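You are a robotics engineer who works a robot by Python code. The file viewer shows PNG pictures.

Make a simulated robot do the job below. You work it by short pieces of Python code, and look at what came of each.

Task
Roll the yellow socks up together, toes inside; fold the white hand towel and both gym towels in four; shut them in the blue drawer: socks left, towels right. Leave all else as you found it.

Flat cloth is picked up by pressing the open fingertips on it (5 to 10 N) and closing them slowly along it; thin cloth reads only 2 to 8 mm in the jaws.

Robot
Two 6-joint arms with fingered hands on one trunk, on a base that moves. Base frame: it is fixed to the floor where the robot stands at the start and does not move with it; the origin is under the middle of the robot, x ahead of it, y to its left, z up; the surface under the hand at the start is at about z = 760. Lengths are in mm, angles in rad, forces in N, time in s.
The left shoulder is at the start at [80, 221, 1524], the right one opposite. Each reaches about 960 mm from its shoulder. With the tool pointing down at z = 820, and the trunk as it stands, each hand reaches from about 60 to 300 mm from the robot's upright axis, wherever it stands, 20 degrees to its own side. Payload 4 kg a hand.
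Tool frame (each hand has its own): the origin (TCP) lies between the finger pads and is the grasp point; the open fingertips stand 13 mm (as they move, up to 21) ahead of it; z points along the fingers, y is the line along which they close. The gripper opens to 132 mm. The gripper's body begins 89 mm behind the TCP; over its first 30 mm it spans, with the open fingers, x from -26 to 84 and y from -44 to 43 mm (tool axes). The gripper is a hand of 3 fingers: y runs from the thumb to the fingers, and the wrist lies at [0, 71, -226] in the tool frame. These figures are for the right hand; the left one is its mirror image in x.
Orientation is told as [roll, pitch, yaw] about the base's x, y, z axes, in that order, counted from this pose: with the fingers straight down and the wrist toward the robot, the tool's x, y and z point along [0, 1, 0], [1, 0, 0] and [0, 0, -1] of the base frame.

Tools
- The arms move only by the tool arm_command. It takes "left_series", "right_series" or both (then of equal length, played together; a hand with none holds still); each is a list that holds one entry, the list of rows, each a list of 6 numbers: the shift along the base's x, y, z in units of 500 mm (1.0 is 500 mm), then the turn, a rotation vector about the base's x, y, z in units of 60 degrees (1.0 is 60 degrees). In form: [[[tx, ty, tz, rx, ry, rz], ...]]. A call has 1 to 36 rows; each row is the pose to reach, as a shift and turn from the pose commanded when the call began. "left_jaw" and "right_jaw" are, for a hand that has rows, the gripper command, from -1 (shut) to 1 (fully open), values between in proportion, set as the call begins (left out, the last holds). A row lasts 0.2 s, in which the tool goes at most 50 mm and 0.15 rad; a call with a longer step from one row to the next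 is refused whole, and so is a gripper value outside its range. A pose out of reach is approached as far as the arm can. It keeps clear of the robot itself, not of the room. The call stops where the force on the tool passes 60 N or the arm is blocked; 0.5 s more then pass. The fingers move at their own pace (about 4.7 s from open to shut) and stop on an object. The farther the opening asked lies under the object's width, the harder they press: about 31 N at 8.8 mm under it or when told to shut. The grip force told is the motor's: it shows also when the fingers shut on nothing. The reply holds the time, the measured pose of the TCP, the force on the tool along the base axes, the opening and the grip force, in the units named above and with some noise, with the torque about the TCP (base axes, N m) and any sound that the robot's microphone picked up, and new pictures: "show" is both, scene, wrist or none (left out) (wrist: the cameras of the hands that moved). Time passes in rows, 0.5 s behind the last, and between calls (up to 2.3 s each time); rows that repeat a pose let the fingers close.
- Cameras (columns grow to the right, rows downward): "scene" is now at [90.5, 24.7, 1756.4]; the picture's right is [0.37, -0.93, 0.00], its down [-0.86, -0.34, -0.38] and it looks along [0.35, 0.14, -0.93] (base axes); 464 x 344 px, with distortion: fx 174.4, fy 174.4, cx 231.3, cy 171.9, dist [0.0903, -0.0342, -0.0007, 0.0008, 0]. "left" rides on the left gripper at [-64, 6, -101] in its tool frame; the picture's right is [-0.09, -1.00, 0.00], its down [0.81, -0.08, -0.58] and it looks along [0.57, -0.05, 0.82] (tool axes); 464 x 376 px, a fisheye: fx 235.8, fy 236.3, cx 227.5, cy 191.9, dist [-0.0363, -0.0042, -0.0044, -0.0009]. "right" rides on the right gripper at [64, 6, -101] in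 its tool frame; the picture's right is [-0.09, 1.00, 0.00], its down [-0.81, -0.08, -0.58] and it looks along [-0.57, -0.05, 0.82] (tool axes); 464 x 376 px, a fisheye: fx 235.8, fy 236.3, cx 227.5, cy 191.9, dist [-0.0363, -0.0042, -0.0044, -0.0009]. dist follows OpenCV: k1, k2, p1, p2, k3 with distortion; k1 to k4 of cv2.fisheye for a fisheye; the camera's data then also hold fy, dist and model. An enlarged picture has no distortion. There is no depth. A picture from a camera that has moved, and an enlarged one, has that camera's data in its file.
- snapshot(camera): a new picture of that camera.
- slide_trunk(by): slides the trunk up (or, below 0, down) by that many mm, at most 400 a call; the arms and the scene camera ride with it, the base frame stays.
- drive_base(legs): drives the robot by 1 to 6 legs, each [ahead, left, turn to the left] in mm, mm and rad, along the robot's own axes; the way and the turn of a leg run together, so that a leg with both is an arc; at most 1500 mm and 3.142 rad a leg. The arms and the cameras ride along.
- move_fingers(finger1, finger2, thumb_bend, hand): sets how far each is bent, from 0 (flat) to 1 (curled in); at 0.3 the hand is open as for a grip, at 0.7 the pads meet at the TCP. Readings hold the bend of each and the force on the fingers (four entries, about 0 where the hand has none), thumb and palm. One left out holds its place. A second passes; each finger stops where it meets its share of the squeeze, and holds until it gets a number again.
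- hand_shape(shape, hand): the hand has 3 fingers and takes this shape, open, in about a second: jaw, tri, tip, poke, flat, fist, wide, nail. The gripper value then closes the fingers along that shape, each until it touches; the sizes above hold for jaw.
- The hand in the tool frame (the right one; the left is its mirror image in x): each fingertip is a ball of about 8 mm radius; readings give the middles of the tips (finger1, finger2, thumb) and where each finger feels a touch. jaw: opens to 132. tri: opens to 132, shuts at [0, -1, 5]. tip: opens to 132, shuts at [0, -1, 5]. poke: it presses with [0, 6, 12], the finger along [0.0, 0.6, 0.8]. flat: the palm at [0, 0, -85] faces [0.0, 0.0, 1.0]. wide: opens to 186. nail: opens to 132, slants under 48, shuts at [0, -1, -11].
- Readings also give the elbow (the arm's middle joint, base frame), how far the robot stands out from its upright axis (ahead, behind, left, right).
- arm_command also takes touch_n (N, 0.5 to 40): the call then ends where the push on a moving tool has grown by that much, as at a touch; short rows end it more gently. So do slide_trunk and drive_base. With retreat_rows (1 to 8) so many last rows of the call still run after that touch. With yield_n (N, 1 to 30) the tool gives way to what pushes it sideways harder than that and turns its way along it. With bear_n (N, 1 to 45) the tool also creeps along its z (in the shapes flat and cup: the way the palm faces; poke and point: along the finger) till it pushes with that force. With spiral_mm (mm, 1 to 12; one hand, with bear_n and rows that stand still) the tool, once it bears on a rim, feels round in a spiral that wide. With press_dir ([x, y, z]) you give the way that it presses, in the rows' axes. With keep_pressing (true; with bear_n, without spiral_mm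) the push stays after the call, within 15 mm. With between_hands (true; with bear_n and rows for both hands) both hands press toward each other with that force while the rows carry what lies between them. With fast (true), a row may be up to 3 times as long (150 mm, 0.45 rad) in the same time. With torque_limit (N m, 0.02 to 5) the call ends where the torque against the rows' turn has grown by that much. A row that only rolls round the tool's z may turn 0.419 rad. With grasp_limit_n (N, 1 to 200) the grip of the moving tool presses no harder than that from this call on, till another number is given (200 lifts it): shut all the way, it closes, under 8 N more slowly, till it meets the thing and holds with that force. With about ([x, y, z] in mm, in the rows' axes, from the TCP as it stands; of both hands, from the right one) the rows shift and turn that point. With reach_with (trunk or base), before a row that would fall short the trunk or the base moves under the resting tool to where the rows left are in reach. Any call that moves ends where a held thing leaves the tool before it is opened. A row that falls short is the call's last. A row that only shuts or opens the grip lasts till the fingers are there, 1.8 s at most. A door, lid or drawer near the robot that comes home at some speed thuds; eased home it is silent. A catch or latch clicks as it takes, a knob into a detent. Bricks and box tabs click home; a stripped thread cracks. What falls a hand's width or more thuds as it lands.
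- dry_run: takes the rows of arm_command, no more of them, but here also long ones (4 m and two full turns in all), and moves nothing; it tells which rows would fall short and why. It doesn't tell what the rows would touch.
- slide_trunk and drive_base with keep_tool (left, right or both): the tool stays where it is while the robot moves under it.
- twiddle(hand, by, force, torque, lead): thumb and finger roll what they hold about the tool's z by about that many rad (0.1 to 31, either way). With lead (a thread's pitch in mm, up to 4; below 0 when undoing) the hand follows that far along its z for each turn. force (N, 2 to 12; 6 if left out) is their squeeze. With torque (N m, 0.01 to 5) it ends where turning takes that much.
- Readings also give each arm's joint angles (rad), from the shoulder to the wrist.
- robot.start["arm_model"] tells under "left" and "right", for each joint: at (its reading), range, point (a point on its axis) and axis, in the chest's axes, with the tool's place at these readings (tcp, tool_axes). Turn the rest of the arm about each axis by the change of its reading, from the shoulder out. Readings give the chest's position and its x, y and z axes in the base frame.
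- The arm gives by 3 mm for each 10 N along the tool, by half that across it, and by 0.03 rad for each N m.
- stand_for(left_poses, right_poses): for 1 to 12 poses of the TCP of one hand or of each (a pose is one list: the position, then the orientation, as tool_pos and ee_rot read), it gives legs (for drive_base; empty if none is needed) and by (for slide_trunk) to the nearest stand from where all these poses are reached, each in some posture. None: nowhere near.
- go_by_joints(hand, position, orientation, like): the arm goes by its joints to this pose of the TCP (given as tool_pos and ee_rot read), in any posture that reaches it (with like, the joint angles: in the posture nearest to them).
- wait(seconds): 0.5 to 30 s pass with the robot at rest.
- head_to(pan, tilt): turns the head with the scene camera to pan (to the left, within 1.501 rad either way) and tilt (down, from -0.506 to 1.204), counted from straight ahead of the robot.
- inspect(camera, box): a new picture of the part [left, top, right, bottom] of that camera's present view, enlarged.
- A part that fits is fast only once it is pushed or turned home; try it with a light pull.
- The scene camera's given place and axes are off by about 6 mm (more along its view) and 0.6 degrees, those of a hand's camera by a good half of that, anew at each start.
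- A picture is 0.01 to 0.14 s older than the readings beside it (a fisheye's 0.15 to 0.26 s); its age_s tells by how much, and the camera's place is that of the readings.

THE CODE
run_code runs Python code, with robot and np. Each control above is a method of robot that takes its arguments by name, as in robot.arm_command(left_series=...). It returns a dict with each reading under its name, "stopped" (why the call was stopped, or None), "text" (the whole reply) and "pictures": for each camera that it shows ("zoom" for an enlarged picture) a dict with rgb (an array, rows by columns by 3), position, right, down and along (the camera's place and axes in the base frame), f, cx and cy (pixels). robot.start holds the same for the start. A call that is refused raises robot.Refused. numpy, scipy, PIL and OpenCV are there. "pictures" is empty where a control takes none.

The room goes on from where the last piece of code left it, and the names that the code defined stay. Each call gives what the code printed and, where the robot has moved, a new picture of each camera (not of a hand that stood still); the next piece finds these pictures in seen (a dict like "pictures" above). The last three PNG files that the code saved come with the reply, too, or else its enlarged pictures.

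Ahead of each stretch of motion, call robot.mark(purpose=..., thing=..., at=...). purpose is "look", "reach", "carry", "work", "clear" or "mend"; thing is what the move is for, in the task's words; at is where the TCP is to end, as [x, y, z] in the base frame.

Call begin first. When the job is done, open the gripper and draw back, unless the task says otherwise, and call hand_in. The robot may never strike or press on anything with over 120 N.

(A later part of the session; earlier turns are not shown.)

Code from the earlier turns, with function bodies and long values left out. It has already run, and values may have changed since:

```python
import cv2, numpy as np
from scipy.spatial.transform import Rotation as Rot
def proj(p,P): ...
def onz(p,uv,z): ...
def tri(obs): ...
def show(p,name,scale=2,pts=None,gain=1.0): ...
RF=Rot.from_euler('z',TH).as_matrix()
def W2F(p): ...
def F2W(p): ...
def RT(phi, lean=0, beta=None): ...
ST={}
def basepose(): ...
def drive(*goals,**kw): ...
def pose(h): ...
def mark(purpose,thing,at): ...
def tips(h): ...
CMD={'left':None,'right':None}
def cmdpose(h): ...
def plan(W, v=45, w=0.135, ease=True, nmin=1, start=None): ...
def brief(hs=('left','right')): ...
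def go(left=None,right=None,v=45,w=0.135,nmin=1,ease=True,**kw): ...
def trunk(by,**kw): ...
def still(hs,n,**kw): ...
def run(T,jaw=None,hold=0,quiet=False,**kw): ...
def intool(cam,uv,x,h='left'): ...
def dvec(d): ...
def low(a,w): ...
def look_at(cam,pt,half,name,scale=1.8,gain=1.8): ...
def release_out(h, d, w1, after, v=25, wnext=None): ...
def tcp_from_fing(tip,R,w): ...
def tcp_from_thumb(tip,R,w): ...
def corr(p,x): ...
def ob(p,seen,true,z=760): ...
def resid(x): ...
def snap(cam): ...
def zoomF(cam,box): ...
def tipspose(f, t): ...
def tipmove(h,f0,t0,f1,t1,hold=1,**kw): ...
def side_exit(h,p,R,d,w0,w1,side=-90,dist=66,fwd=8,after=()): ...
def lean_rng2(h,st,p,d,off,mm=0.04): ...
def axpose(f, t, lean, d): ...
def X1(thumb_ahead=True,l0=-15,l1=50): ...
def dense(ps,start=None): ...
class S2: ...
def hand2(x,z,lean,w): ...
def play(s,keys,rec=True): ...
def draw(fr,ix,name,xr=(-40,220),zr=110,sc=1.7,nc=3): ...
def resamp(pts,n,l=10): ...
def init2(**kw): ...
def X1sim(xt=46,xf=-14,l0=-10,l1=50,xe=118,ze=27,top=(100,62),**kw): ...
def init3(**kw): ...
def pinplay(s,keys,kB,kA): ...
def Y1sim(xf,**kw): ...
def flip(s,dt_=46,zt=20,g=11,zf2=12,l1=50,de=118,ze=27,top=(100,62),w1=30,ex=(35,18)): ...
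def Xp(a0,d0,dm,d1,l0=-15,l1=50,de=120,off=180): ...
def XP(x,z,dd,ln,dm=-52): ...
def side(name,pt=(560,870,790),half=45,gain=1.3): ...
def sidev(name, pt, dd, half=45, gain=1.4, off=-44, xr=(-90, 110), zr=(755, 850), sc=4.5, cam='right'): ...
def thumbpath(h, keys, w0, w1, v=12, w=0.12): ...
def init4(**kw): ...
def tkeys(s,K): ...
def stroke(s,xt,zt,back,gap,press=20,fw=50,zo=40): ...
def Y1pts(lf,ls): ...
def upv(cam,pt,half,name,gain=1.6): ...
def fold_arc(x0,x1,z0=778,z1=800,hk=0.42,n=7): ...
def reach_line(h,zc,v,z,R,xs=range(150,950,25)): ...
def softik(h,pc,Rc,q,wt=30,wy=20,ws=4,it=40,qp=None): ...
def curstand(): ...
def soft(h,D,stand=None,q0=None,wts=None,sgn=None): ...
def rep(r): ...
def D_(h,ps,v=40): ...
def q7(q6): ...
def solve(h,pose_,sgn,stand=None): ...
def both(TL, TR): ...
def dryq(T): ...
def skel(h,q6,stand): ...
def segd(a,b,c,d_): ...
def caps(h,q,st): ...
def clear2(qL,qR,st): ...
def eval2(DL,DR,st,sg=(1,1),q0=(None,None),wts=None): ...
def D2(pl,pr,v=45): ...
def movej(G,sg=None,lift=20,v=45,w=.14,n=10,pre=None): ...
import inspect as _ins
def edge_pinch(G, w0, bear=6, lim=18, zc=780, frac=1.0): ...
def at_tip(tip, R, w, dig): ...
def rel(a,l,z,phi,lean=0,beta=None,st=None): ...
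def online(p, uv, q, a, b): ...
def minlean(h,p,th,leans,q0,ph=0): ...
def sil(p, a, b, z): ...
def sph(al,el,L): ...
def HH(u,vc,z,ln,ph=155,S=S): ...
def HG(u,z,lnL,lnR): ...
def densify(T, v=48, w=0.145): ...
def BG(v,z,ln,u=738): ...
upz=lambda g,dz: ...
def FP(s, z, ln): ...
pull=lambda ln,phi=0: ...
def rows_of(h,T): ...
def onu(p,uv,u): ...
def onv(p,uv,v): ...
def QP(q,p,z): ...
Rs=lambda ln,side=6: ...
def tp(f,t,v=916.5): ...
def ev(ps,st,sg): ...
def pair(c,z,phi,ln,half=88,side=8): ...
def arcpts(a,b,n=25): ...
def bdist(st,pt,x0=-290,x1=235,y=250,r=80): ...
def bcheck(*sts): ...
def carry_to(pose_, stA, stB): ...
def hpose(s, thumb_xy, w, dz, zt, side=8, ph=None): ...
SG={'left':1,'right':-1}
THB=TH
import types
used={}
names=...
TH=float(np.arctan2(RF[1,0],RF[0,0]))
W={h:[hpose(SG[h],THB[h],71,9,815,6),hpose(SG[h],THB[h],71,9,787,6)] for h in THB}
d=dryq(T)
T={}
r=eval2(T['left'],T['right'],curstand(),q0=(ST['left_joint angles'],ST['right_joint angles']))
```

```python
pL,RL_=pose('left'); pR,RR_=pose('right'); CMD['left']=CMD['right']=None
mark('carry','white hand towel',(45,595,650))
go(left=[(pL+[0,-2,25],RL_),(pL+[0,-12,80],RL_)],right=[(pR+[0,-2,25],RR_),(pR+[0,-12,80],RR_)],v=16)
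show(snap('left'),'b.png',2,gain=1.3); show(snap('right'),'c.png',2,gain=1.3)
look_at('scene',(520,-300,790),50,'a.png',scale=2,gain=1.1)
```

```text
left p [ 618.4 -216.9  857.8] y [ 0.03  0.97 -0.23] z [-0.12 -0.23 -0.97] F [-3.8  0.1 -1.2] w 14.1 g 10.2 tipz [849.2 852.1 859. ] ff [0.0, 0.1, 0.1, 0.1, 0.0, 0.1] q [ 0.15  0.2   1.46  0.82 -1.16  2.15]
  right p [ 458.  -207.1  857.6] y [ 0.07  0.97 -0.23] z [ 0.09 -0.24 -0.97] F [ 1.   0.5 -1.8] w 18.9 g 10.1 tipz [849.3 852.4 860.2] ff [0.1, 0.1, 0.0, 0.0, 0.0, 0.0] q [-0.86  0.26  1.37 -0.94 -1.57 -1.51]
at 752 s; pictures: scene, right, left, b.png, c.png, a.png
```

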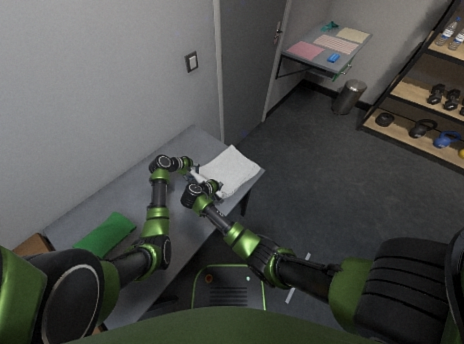

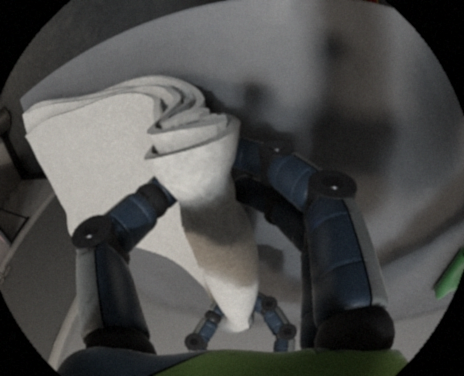

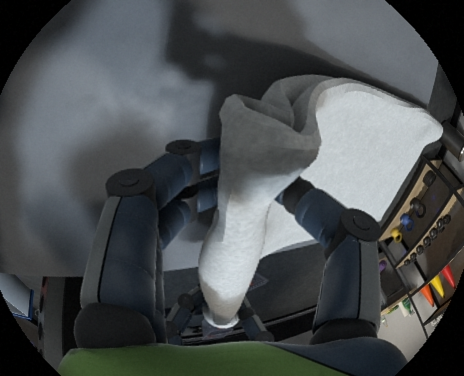

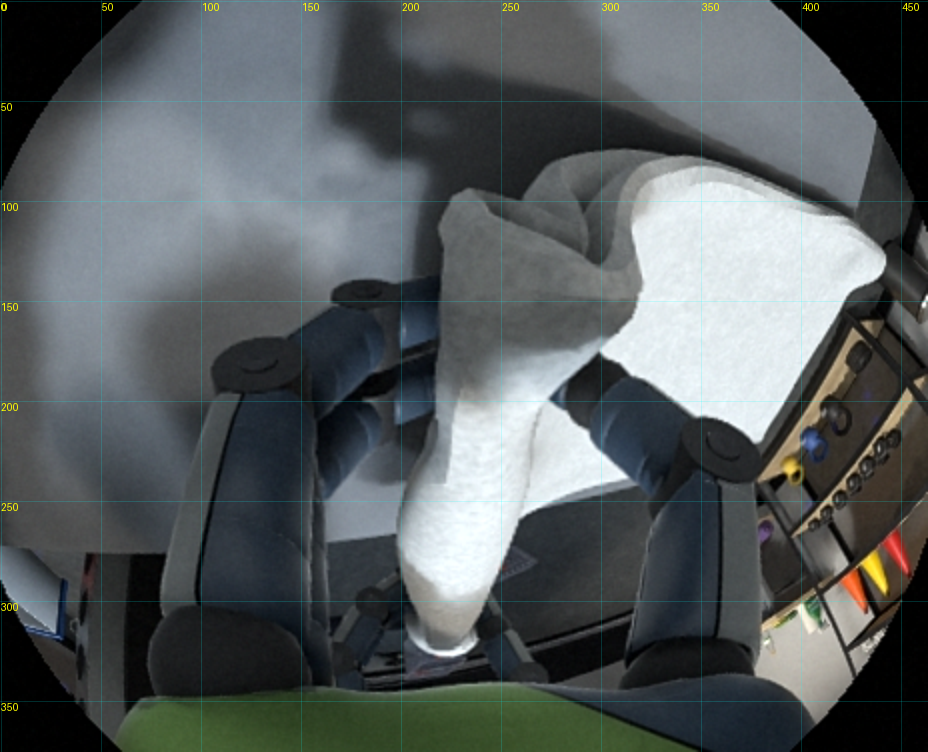

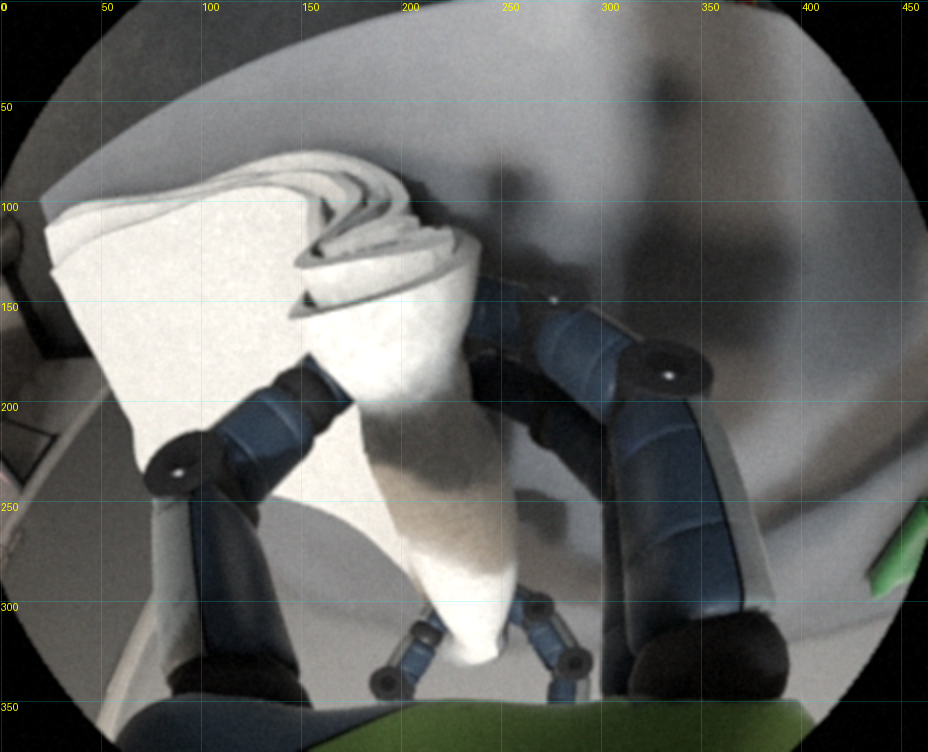

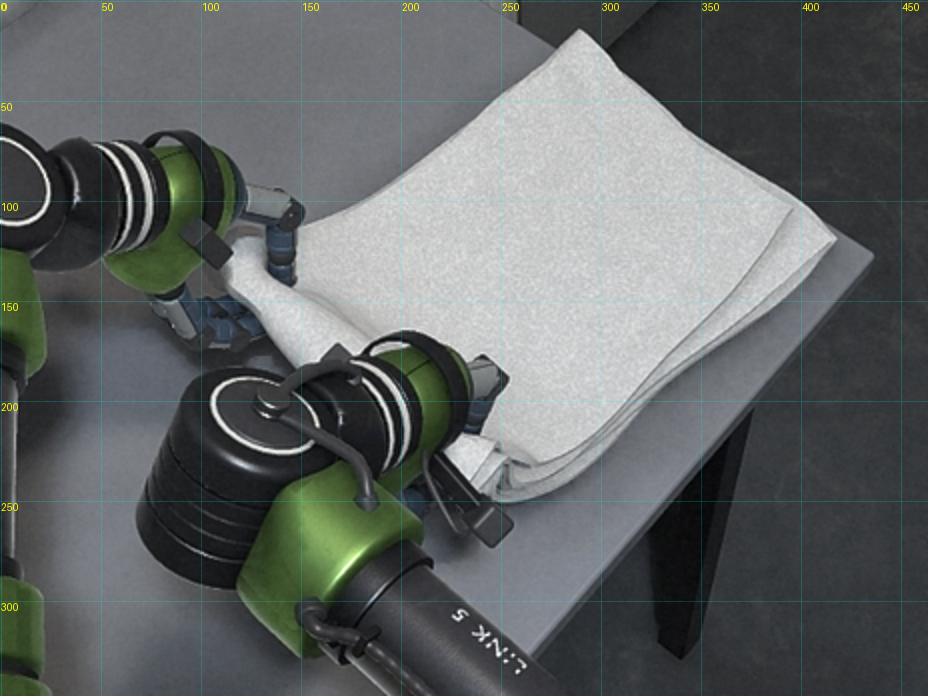

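```python
pL,RL_=cmdpose('left'); pR,RR_=cmdpose('right')
RLh=hpose(1,(0,0),14,7,0,9)[1]; RRh=hpose(-1,(0,0),14,7,0,9)[1]
DL=[(pL+[-2,-35,70],RLh),(pL+[-8,-95,162],RLh)]; DR=[(pR+[-2,-35,70],RRh),(pR+[-8,-95,162],RRh)]
T=plan({'left':DL,'right':DR},v=24); r=eval2(T['left'],T['right'],curstand(),q0=(ST['left_joint angles'],ST['right_joint angles'])); d=dryq(T); print(r[2:],d,ST['trunk travel left (down, up)'])
assert r[4]>10 and d==['every row is in reach']
run(T)
trunk(150); brief()
show(snap('left'),'b.png',2,gain=1.3); show(snap('right'),'c.png',2,gain=1.3)
look_at('scene',(520,-320,950),50,'a.png',scale=2,gain=1.1)
```

```text
(np.float64(0.14701965639273815), np.float64(0.0019731586546649508), np.float64(25.382587972952138), np.float64(189.08500738764715)) ['every row is in reach'] [-684.0, 156.0]
  left p [ 610.2 -311.9 1019.9] y [ 0.02  0.97 -0.22] z [-0.16 -0.22 -0.96] F [-3.6 -0.  -1.2] w 13.8 g 21.6 tipz [1011.3 1015.9 1022.1] ff [0.1, 0.0, 0.0, 0.0, 0.0, 0.0] q [ 0.01  0.45  1.56  0.69 -1.36  2.54]
  right p [ 450.3 -301.9 1020.2] y [ 0.09  0.97 -0.23] z [ 0.14 -0.24 -0.96] F [ 1.4  0.9 -1.9] w 18.5 g 9.5 tipz [1011.3 1015.7 1022.6] ff [0.1, 0.1, 0.0, 0.0, 0.0, 0.0] q [-0.66  0.31  1.77 -0.9  -1.67 -1.95]
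trunk None [62.7, 137.3, 1581.3]
  left p [ 610.8 -312.4 1169.3] y [ 0.02  0.97 -0.22] z [-0.16 -0.22 -0.96] F [-4.6  0.1 -1.7] w 13.8 g 22.5 tipz [1160.7 1165.3 1171.5] ff [0.1, 0.0, 0.0, 0.1, 0.1, 0.1] q [ 0.01  0.45  1.56  0.69 -1.36  2.54]
  right p [ 450.5 -302.5 1168.8] y [ 0.09  0.97 -0.23] z [ 0.14 -0.24 -0.96] F [ 1.5  0.  -2.2] w 17.9 g 21.7 tipz [1160.5 1164.  1171.5] ff [0.1, 0.1, 0.0, 0.0, 0.1, 0.1] q [-0.66  0.31  1.77 -0.9  -1.67 -1.94]
at 760 s; pictures: scene, right, left, b.png, c.png, a.png
```

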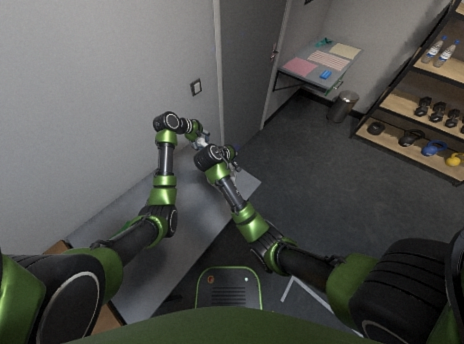

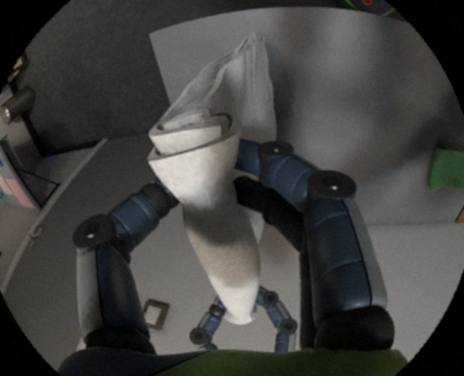

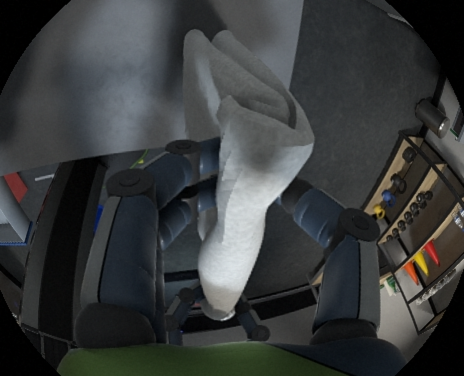

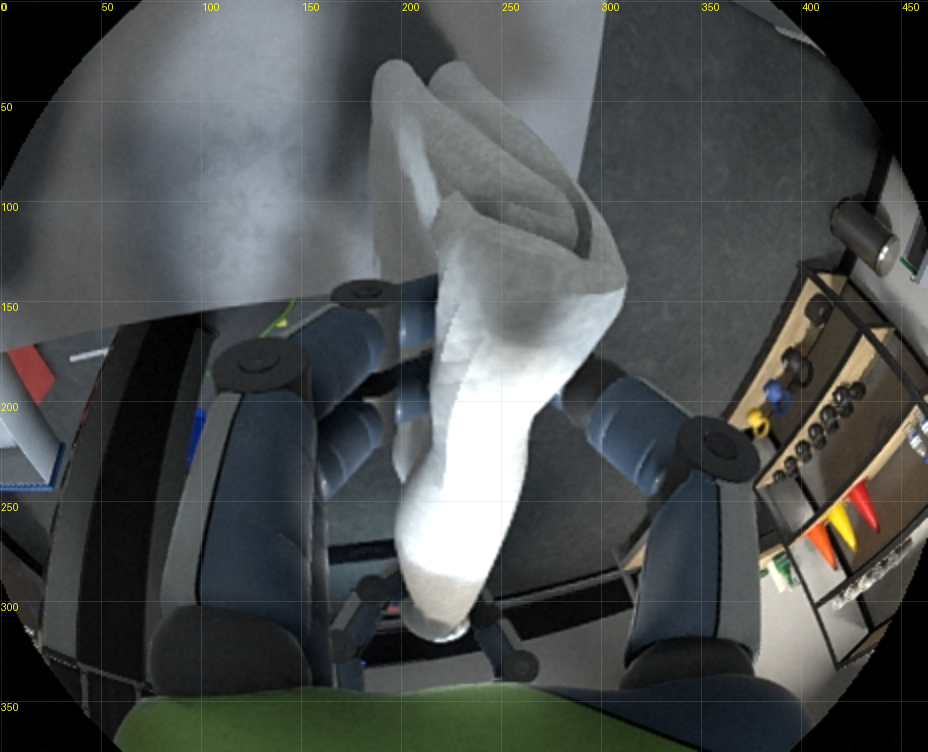

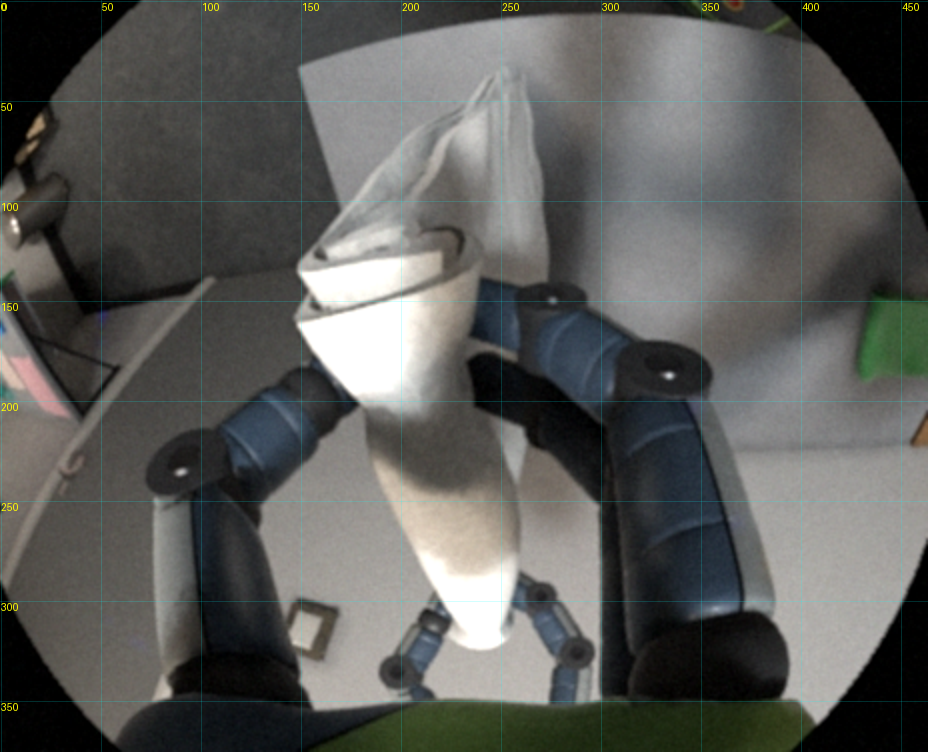

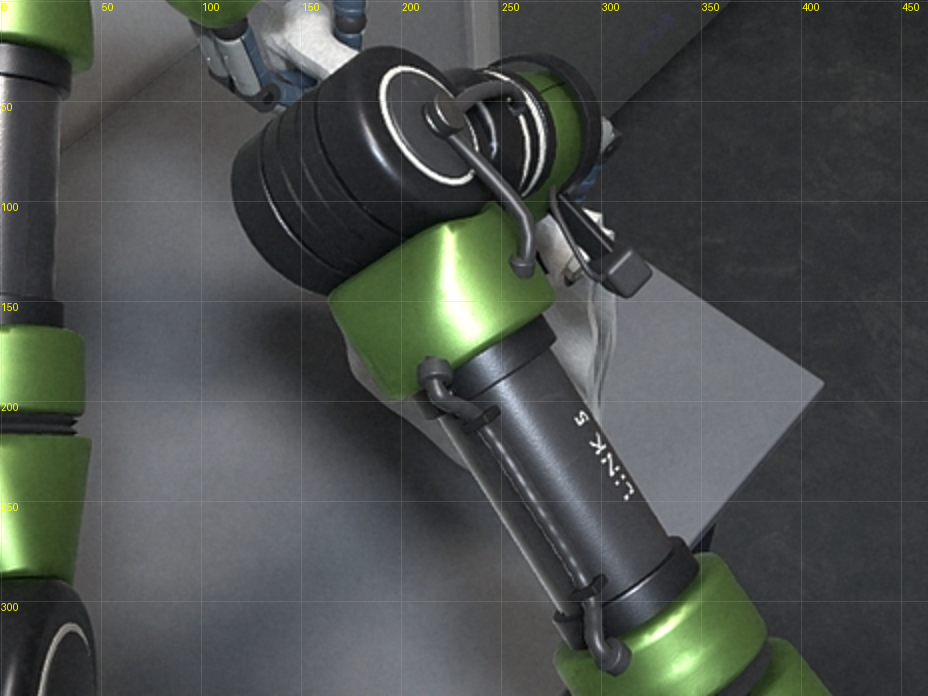

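```python
LY=(-160,310,42); print(bcheck(basepose(),LY))
drive(LY); CMD['left']=CMD['right']=None; brief()
show(snap('left'),'b.png',2,gain=1.3); show(snap('right'),'c.png',2,gain=1.3)
S1=look_at('scene',(230,700,750),60,'a.png',scale=2,gain=1.3)
```

```text
{'end': array([-160.,  310.,   42.]), 'leg': 53, 'cone': 91, 'col': 43}
drive [[-284.74  187.91    1.61]] stopped None -> [-159.   307.    43.3]
  left p [ 243.3  860.2 1169.9] y [-0.97 -0.04 -0.23] z [ 0.23 -0.15 -0.96] F [-0.2 -5.3 -1.1] w 13.8 g 21.8 tipz [1162.5 1165.9 1171.6] ff [0.0, 0.0, 0.1, 0.0, 0.0, 0.0] q [ 0.01  0.45  1.56  0.69 -1.36  2.54]
  right p [ 243.7  700.2 1169.9] y [-0.97  0.04 -0.23] z [ 0.23  0.15 -0.96] F [-0.9  2.9 -2.1] w 17.5 g 22.0 tipz [1161.6 1166.7 1172.8] ff [0.0, 0.1, 0.1, 0.0, 0.0, 0.0] q [-0.66  0.32  1.77 -0.9  -1.67 -1.94]
at 768 s; pictures: scene, right, left, b.png, c.png, a.png
```

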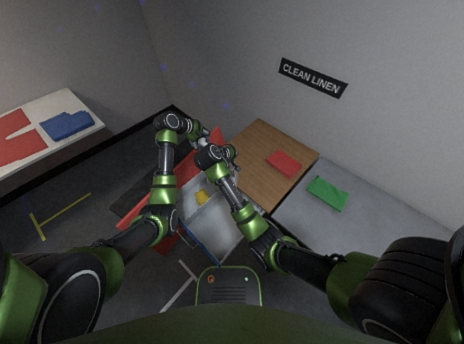

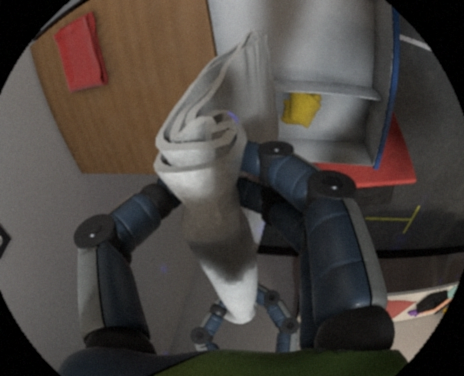

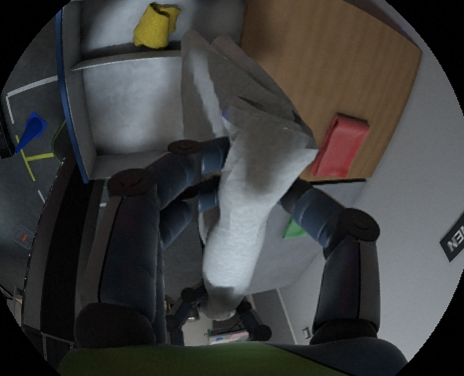

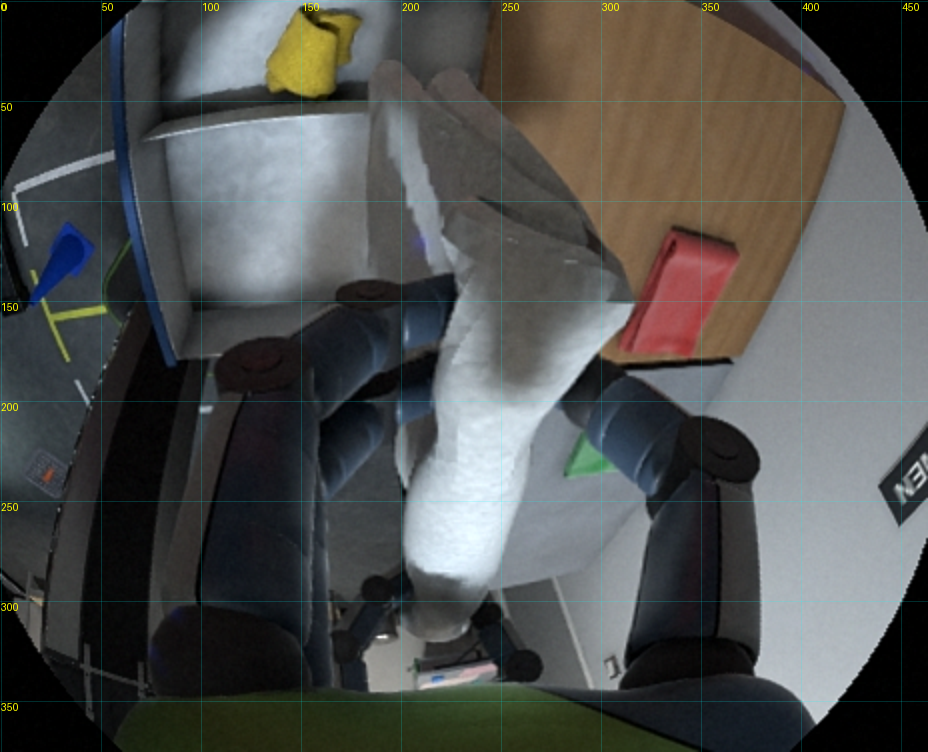

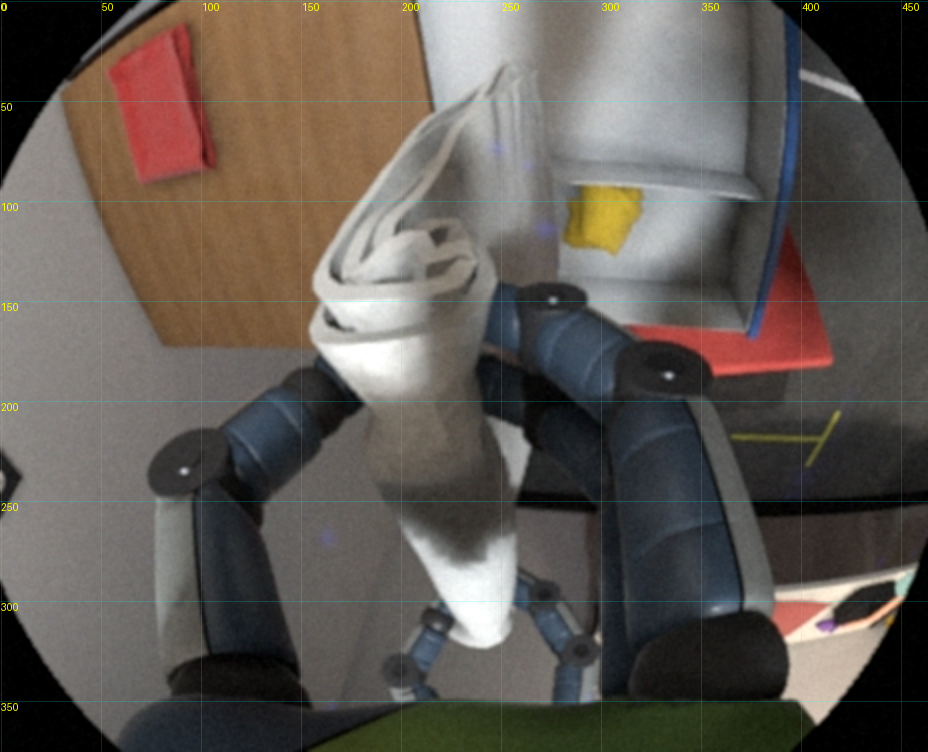

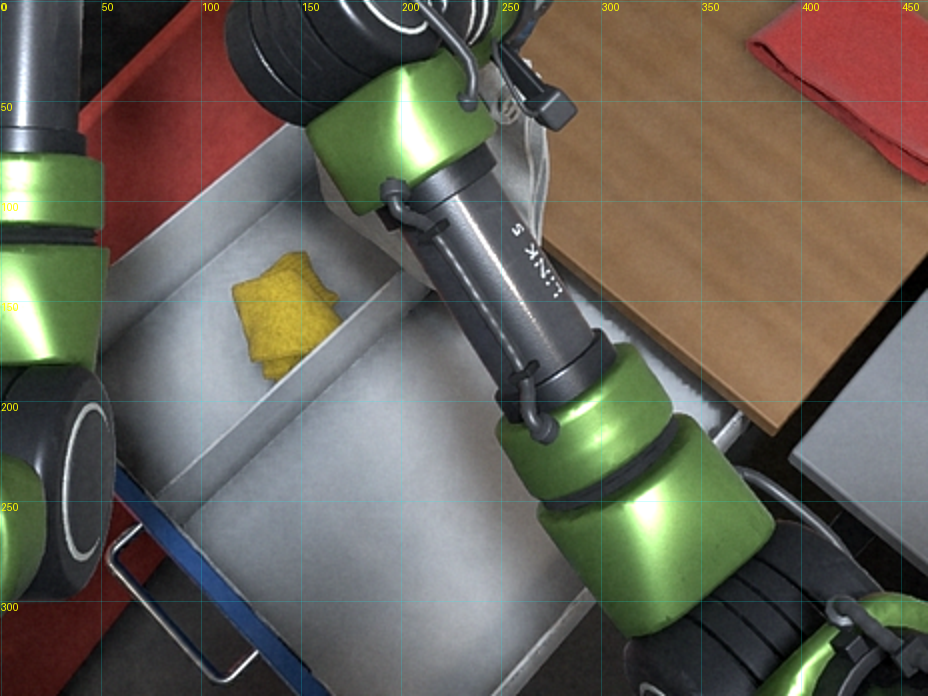

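```python
pl=snap('left'); pr=snap('right')
print(tri([(pl,(193,32)),(S1,(163,92))]))
for z in (790,820):
    print(z,onz(pl,np.array([(193,32),(225,37),(183,120)]),z).round(0).tolist(),onz(pr,np.array([(247,38),(255,33),(265,36),(277,130)]),z).round(0).tolist())
show(zoomF('left',[150,10,320,180]),'b.png',1.8,gain=1.8); show(zoomF('right',[140,15,310,185]),'c.png',1.8,gain=1.4)
```

```text
(array([252.66, 899.08, 794.72]), [2.036419678679927, 2.0364196786798208])
790 [[255.0, 898.0, 790.0], [317.0, 891.0, 790.0], [246.0, 701.0, 790.0]] [[286.0, 672.0, 790.0], [270.0, 662.0, 790.0], [252.0, 670.0, 790.0], [239.0, 882.0, 790.0]]
820 [[252.0, 901.0, 820.0], [311.0, 894.0, 820.0], [244.0, 717.0, 820.0]] [[282.0, 669.0, 820.0], [266.0, 660.0, 820.0], [249.0, 666.0, 820.0], [237.0, 866.0, 820.0]]
at 768 s; pictures: b.png, c.png
```

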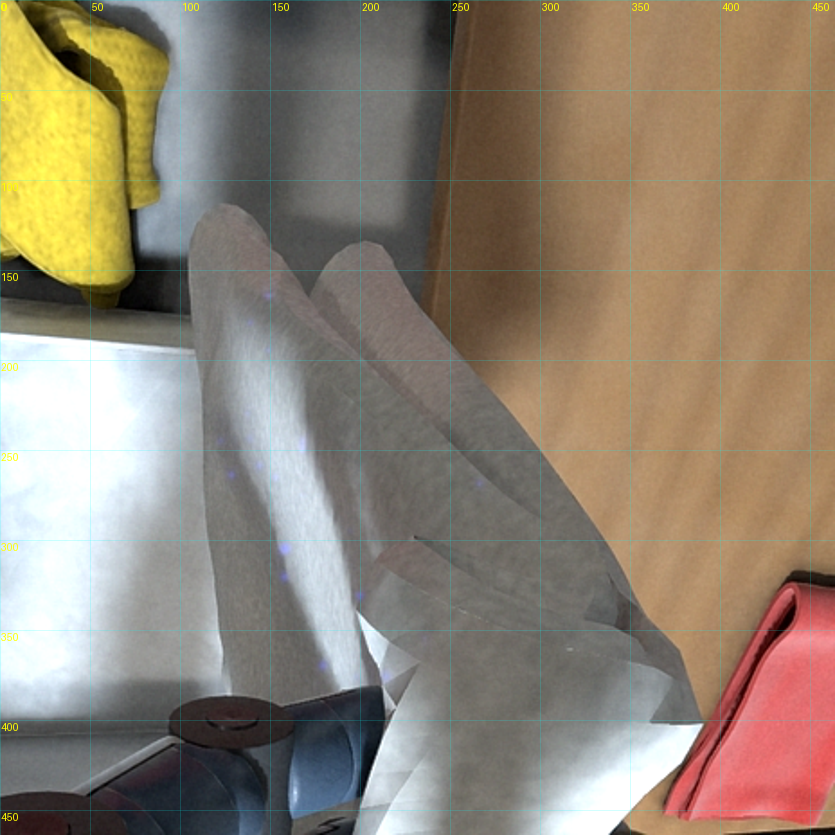

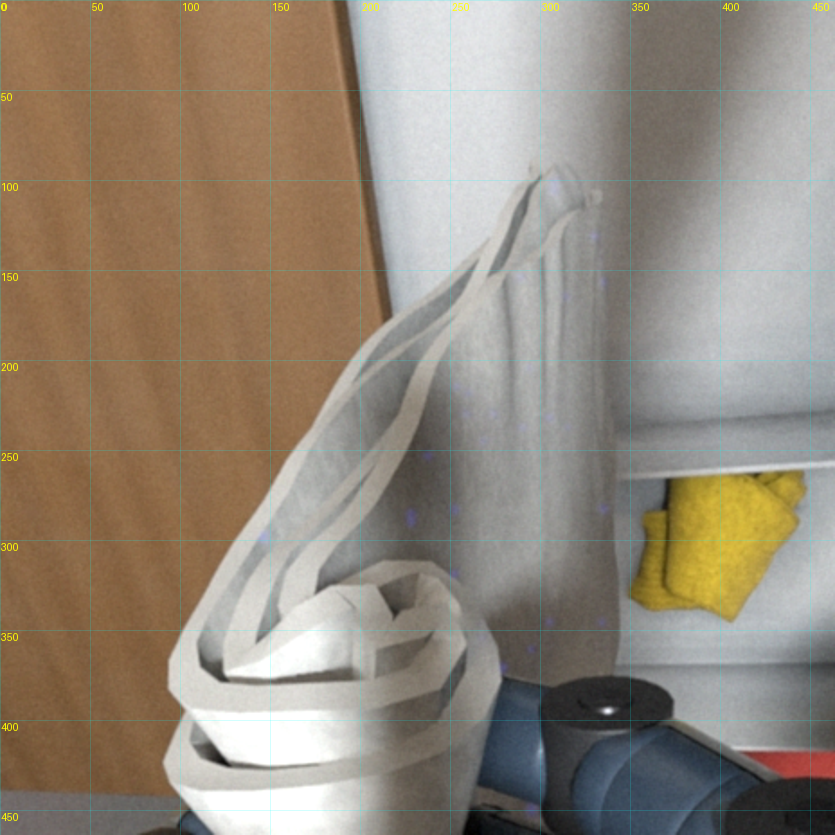

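```python
def HP(u,z,ln=13,vc=675,half=80.5,side=9):
    return {h:(np.array([u,vc+SG[h]*half,z],float),Rot.from_rotvec(np.cross([0,0,1],dvec(90)*SG[h])*np.radians(side)).as_matrix()@RT(180,ln,180)) for h in SG}
def two(ks,v=24,**kw):
    T=plan({h:[k[h] for k in ks] for h in SG},v=v,w=.1); r=eval2(T['left'],T['right'],curstand(),q0=(ST['left_joint angles'],ST['right_joint angles']))
    T=densify({'left':r[0][0],'right':r[1][0]}); d=dryq(T); print(np.round(r[2:],1),d)
    assert r[2]<6 and r[3]<2 and r[4]>5 and d==['every row is in reach']
    return run(T,**kw)
two([HP(282,1170)],v=22,quiet=True)
trunk(-130)
two([HP(318,1012),HP(322,985),HP(300,945)],v=14)
show(snap('left'),'b.png',2,gain=1.5); show(snap('right'),'c.png',2,gain=1.3)
S1=look_at('scene',(280,650,680),50,'a.png',scale=2,gain=1.3)
```

```text
[  0.2   0.   71.5 219.3] ['every row is in reach']
trunk None [-213.5, 274.1, 1451.0]
[  0.1   0.   89.8 223.3] ['every row is in reach']
  left p [300.2 754.5 943.9] y [-0.98 -0.04 -0.22] z [ 0.22 -0.15 -0.96] F [ 0.1 -5.1 -1.2] w 13.8 g 22.0 tipz [936.5 940.  945.4] ff [0.0, 0.1, 0.0, 0.0, 0.0, 0.0] q [-0.21  0.35  1.44  0.6  -1.06  2.58]
  right p [300.3 594.6 944.2] y [-0.97  0.03 -0.22] z [ 0.23  0.15 -0.96] F [-0.5  3.2 -2.1] w 17.5 g 22.5 tipz [935.9 941.1 947. ] ff [0.0, 0.1, 0.1, 0.0, 0.0, 0.0] q [-0.47  0.02  1.87 -0.82 -1.41 -1.91]
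at 776 s; pictures: scene, right, left, b.png, c.png, a.png
```

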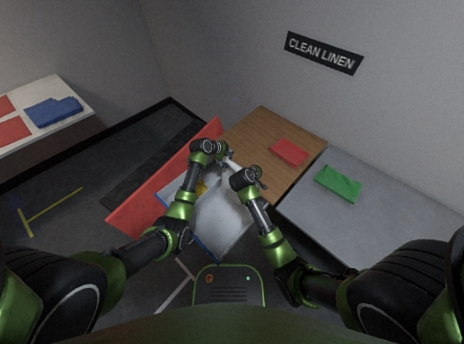

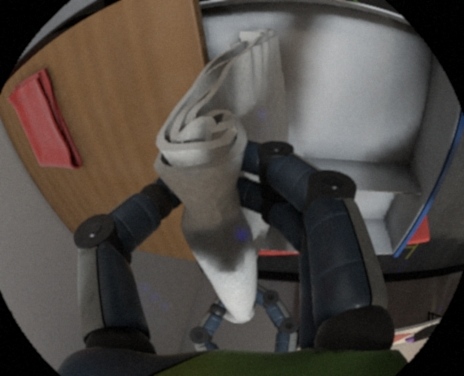

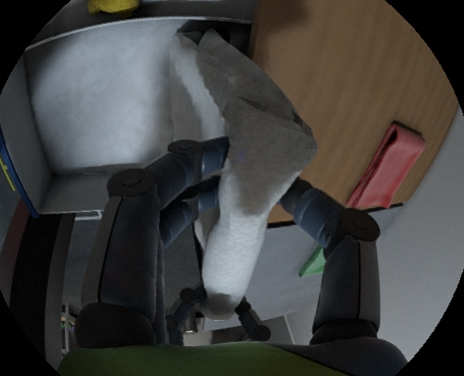

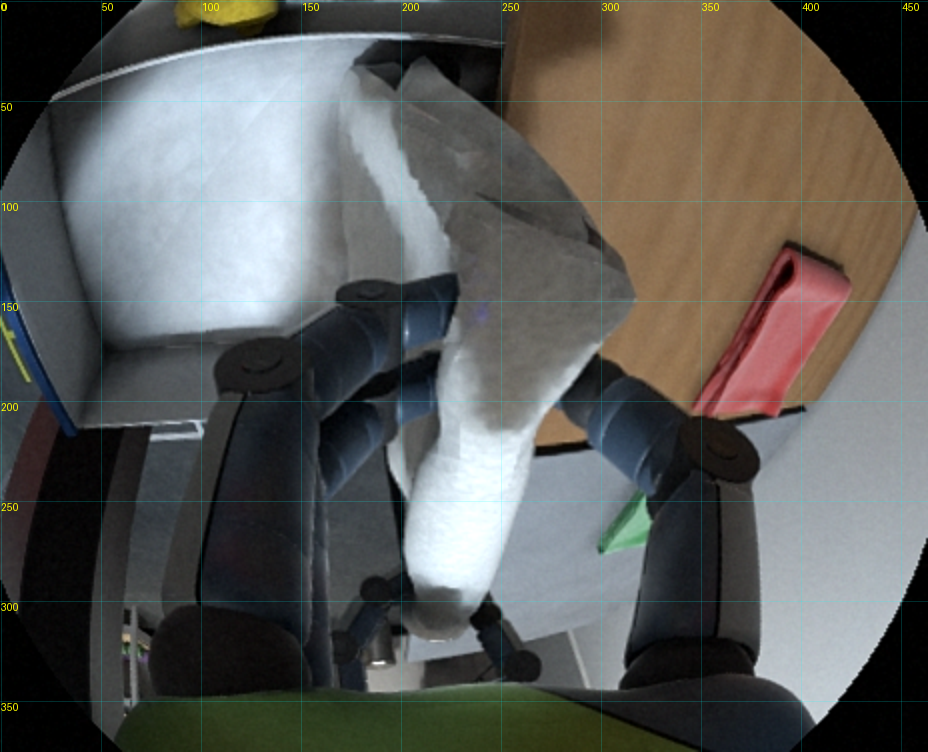

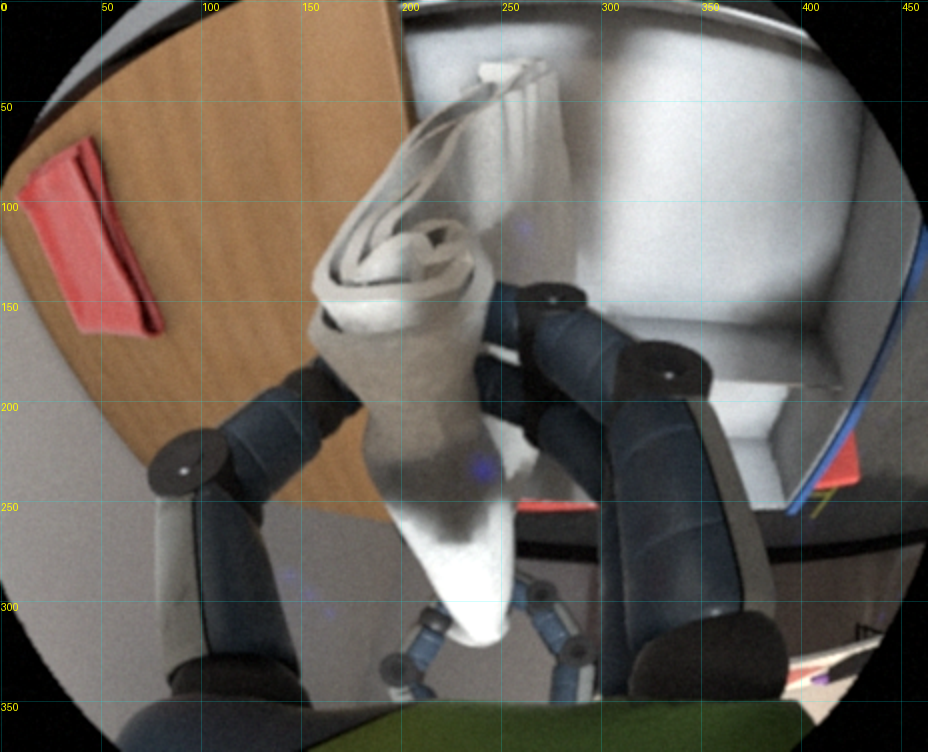

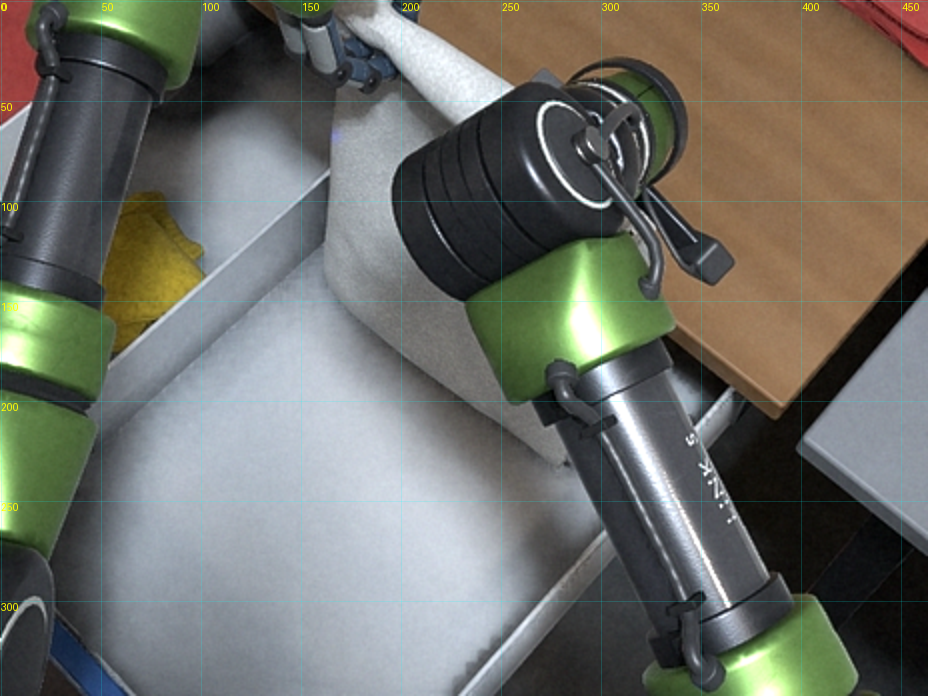

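```python
pts=[(u,v,606) for u in (250,300,350,400) for v in (550,790)]
Za=zoomF('right',[200,10,310,100]); show(Za,'a.png',2,gain=1.5,pts=pts)
Zb=zoomF('left',[150,10,260,100]); show(Zb,'b.png',2,gain=2.2,pts=pts)
print(proj(Za,np.array(pts,float)).round(0).tolist(),proj(Zb,np.array(pts,float)).round(0).tolist())
```

```text
[[365.0, 150.0], [322.0, 607.0], [252.0, 166.0], [249.0, 607.0], [147.0, 181.0], [178.0, 607.0], [49.0, 195.0], [111.0, 606.0]] [[123.0, 619.0], [83.0, 172.0], [197.0, 619.0], [195.0, 187.0], [267.0, 618.0], [300.0, 201.0], [334.0, 618.0], [397.0, 214.0]]
at 776 s; pictures: a.png, b.png
```

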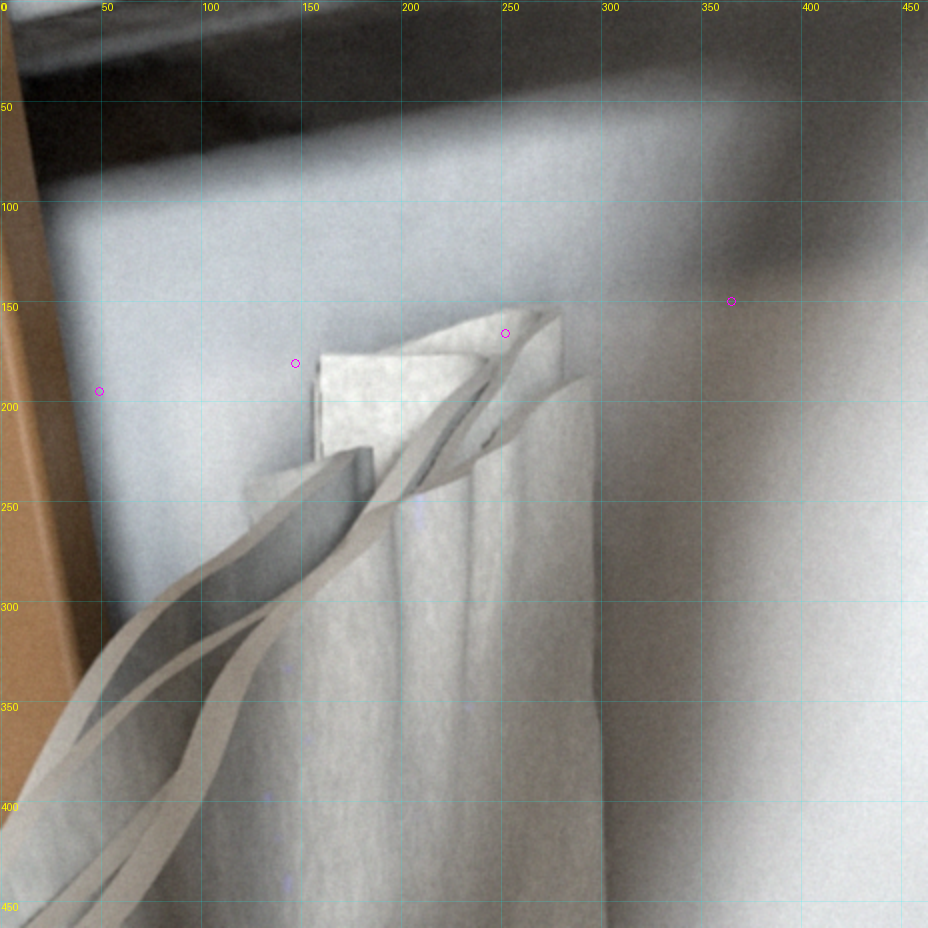

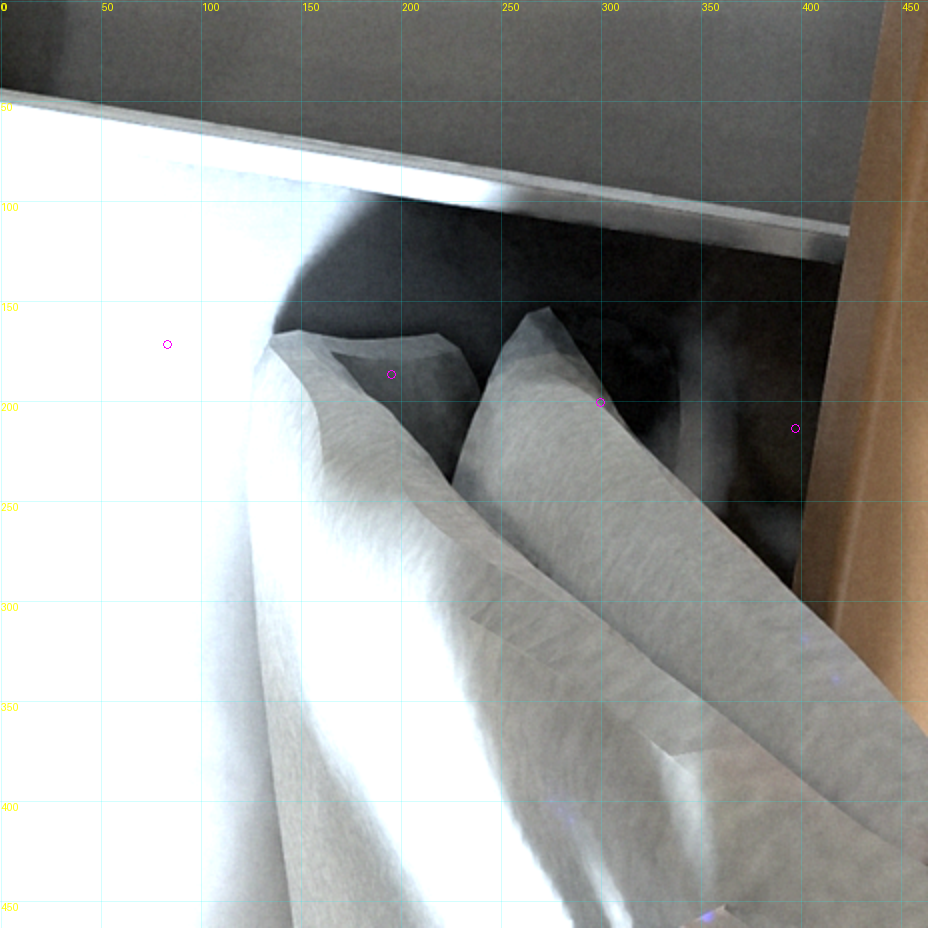

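```python
trunk(-70); brief()
pts=[(u,v,606) for u in (250,300,350,400) for v in (550,790)]
Za=zoomF('right',[150,0,320,130]); show(Za,'a.png',2,gain=1.5,pts=pts)
Zb=zoomF('left',[130,0,300,130]); show(Zb,'b.png',2,gain=2.2,pts=pts)
S1=look_at('scene',(280,650,680),50,'c.png',scale=2,gain=1.3)
```

```text
trunk None [-213.3, 274.2, 1381.2]
  left p [300.  754.7 874.2] y [-0.98 -0.04 -0.22] z [ 0.22 -0.15 -0.96] F [-0.  -5.4 -0.9] w 13.8 g 22.1 tipz [866.8 870.3 875.7] ff [0.1, 0.0, 0.0, 0.0, 0.0, 0.0] q [-0.21  0.35  1.44  0.6  -1.06  2.58]
  right p [300.3 594.8 874.1] y [-0.97  0.03 -0.22] z [ 0.23  0.15 -0.96] F [-1.1  2.9 -1.1] w 17.5 g 22.1 tipz [865.8 871.  876.9] ff [0.1, 0.1, 0.0, 0.1, 0.1, 0.1] q [-0.47  0.02  1.87 -0.82 -1.41 -1.9 ]
at 779 s; pictures: scene, right, left, a.png, b.png, c.png
```

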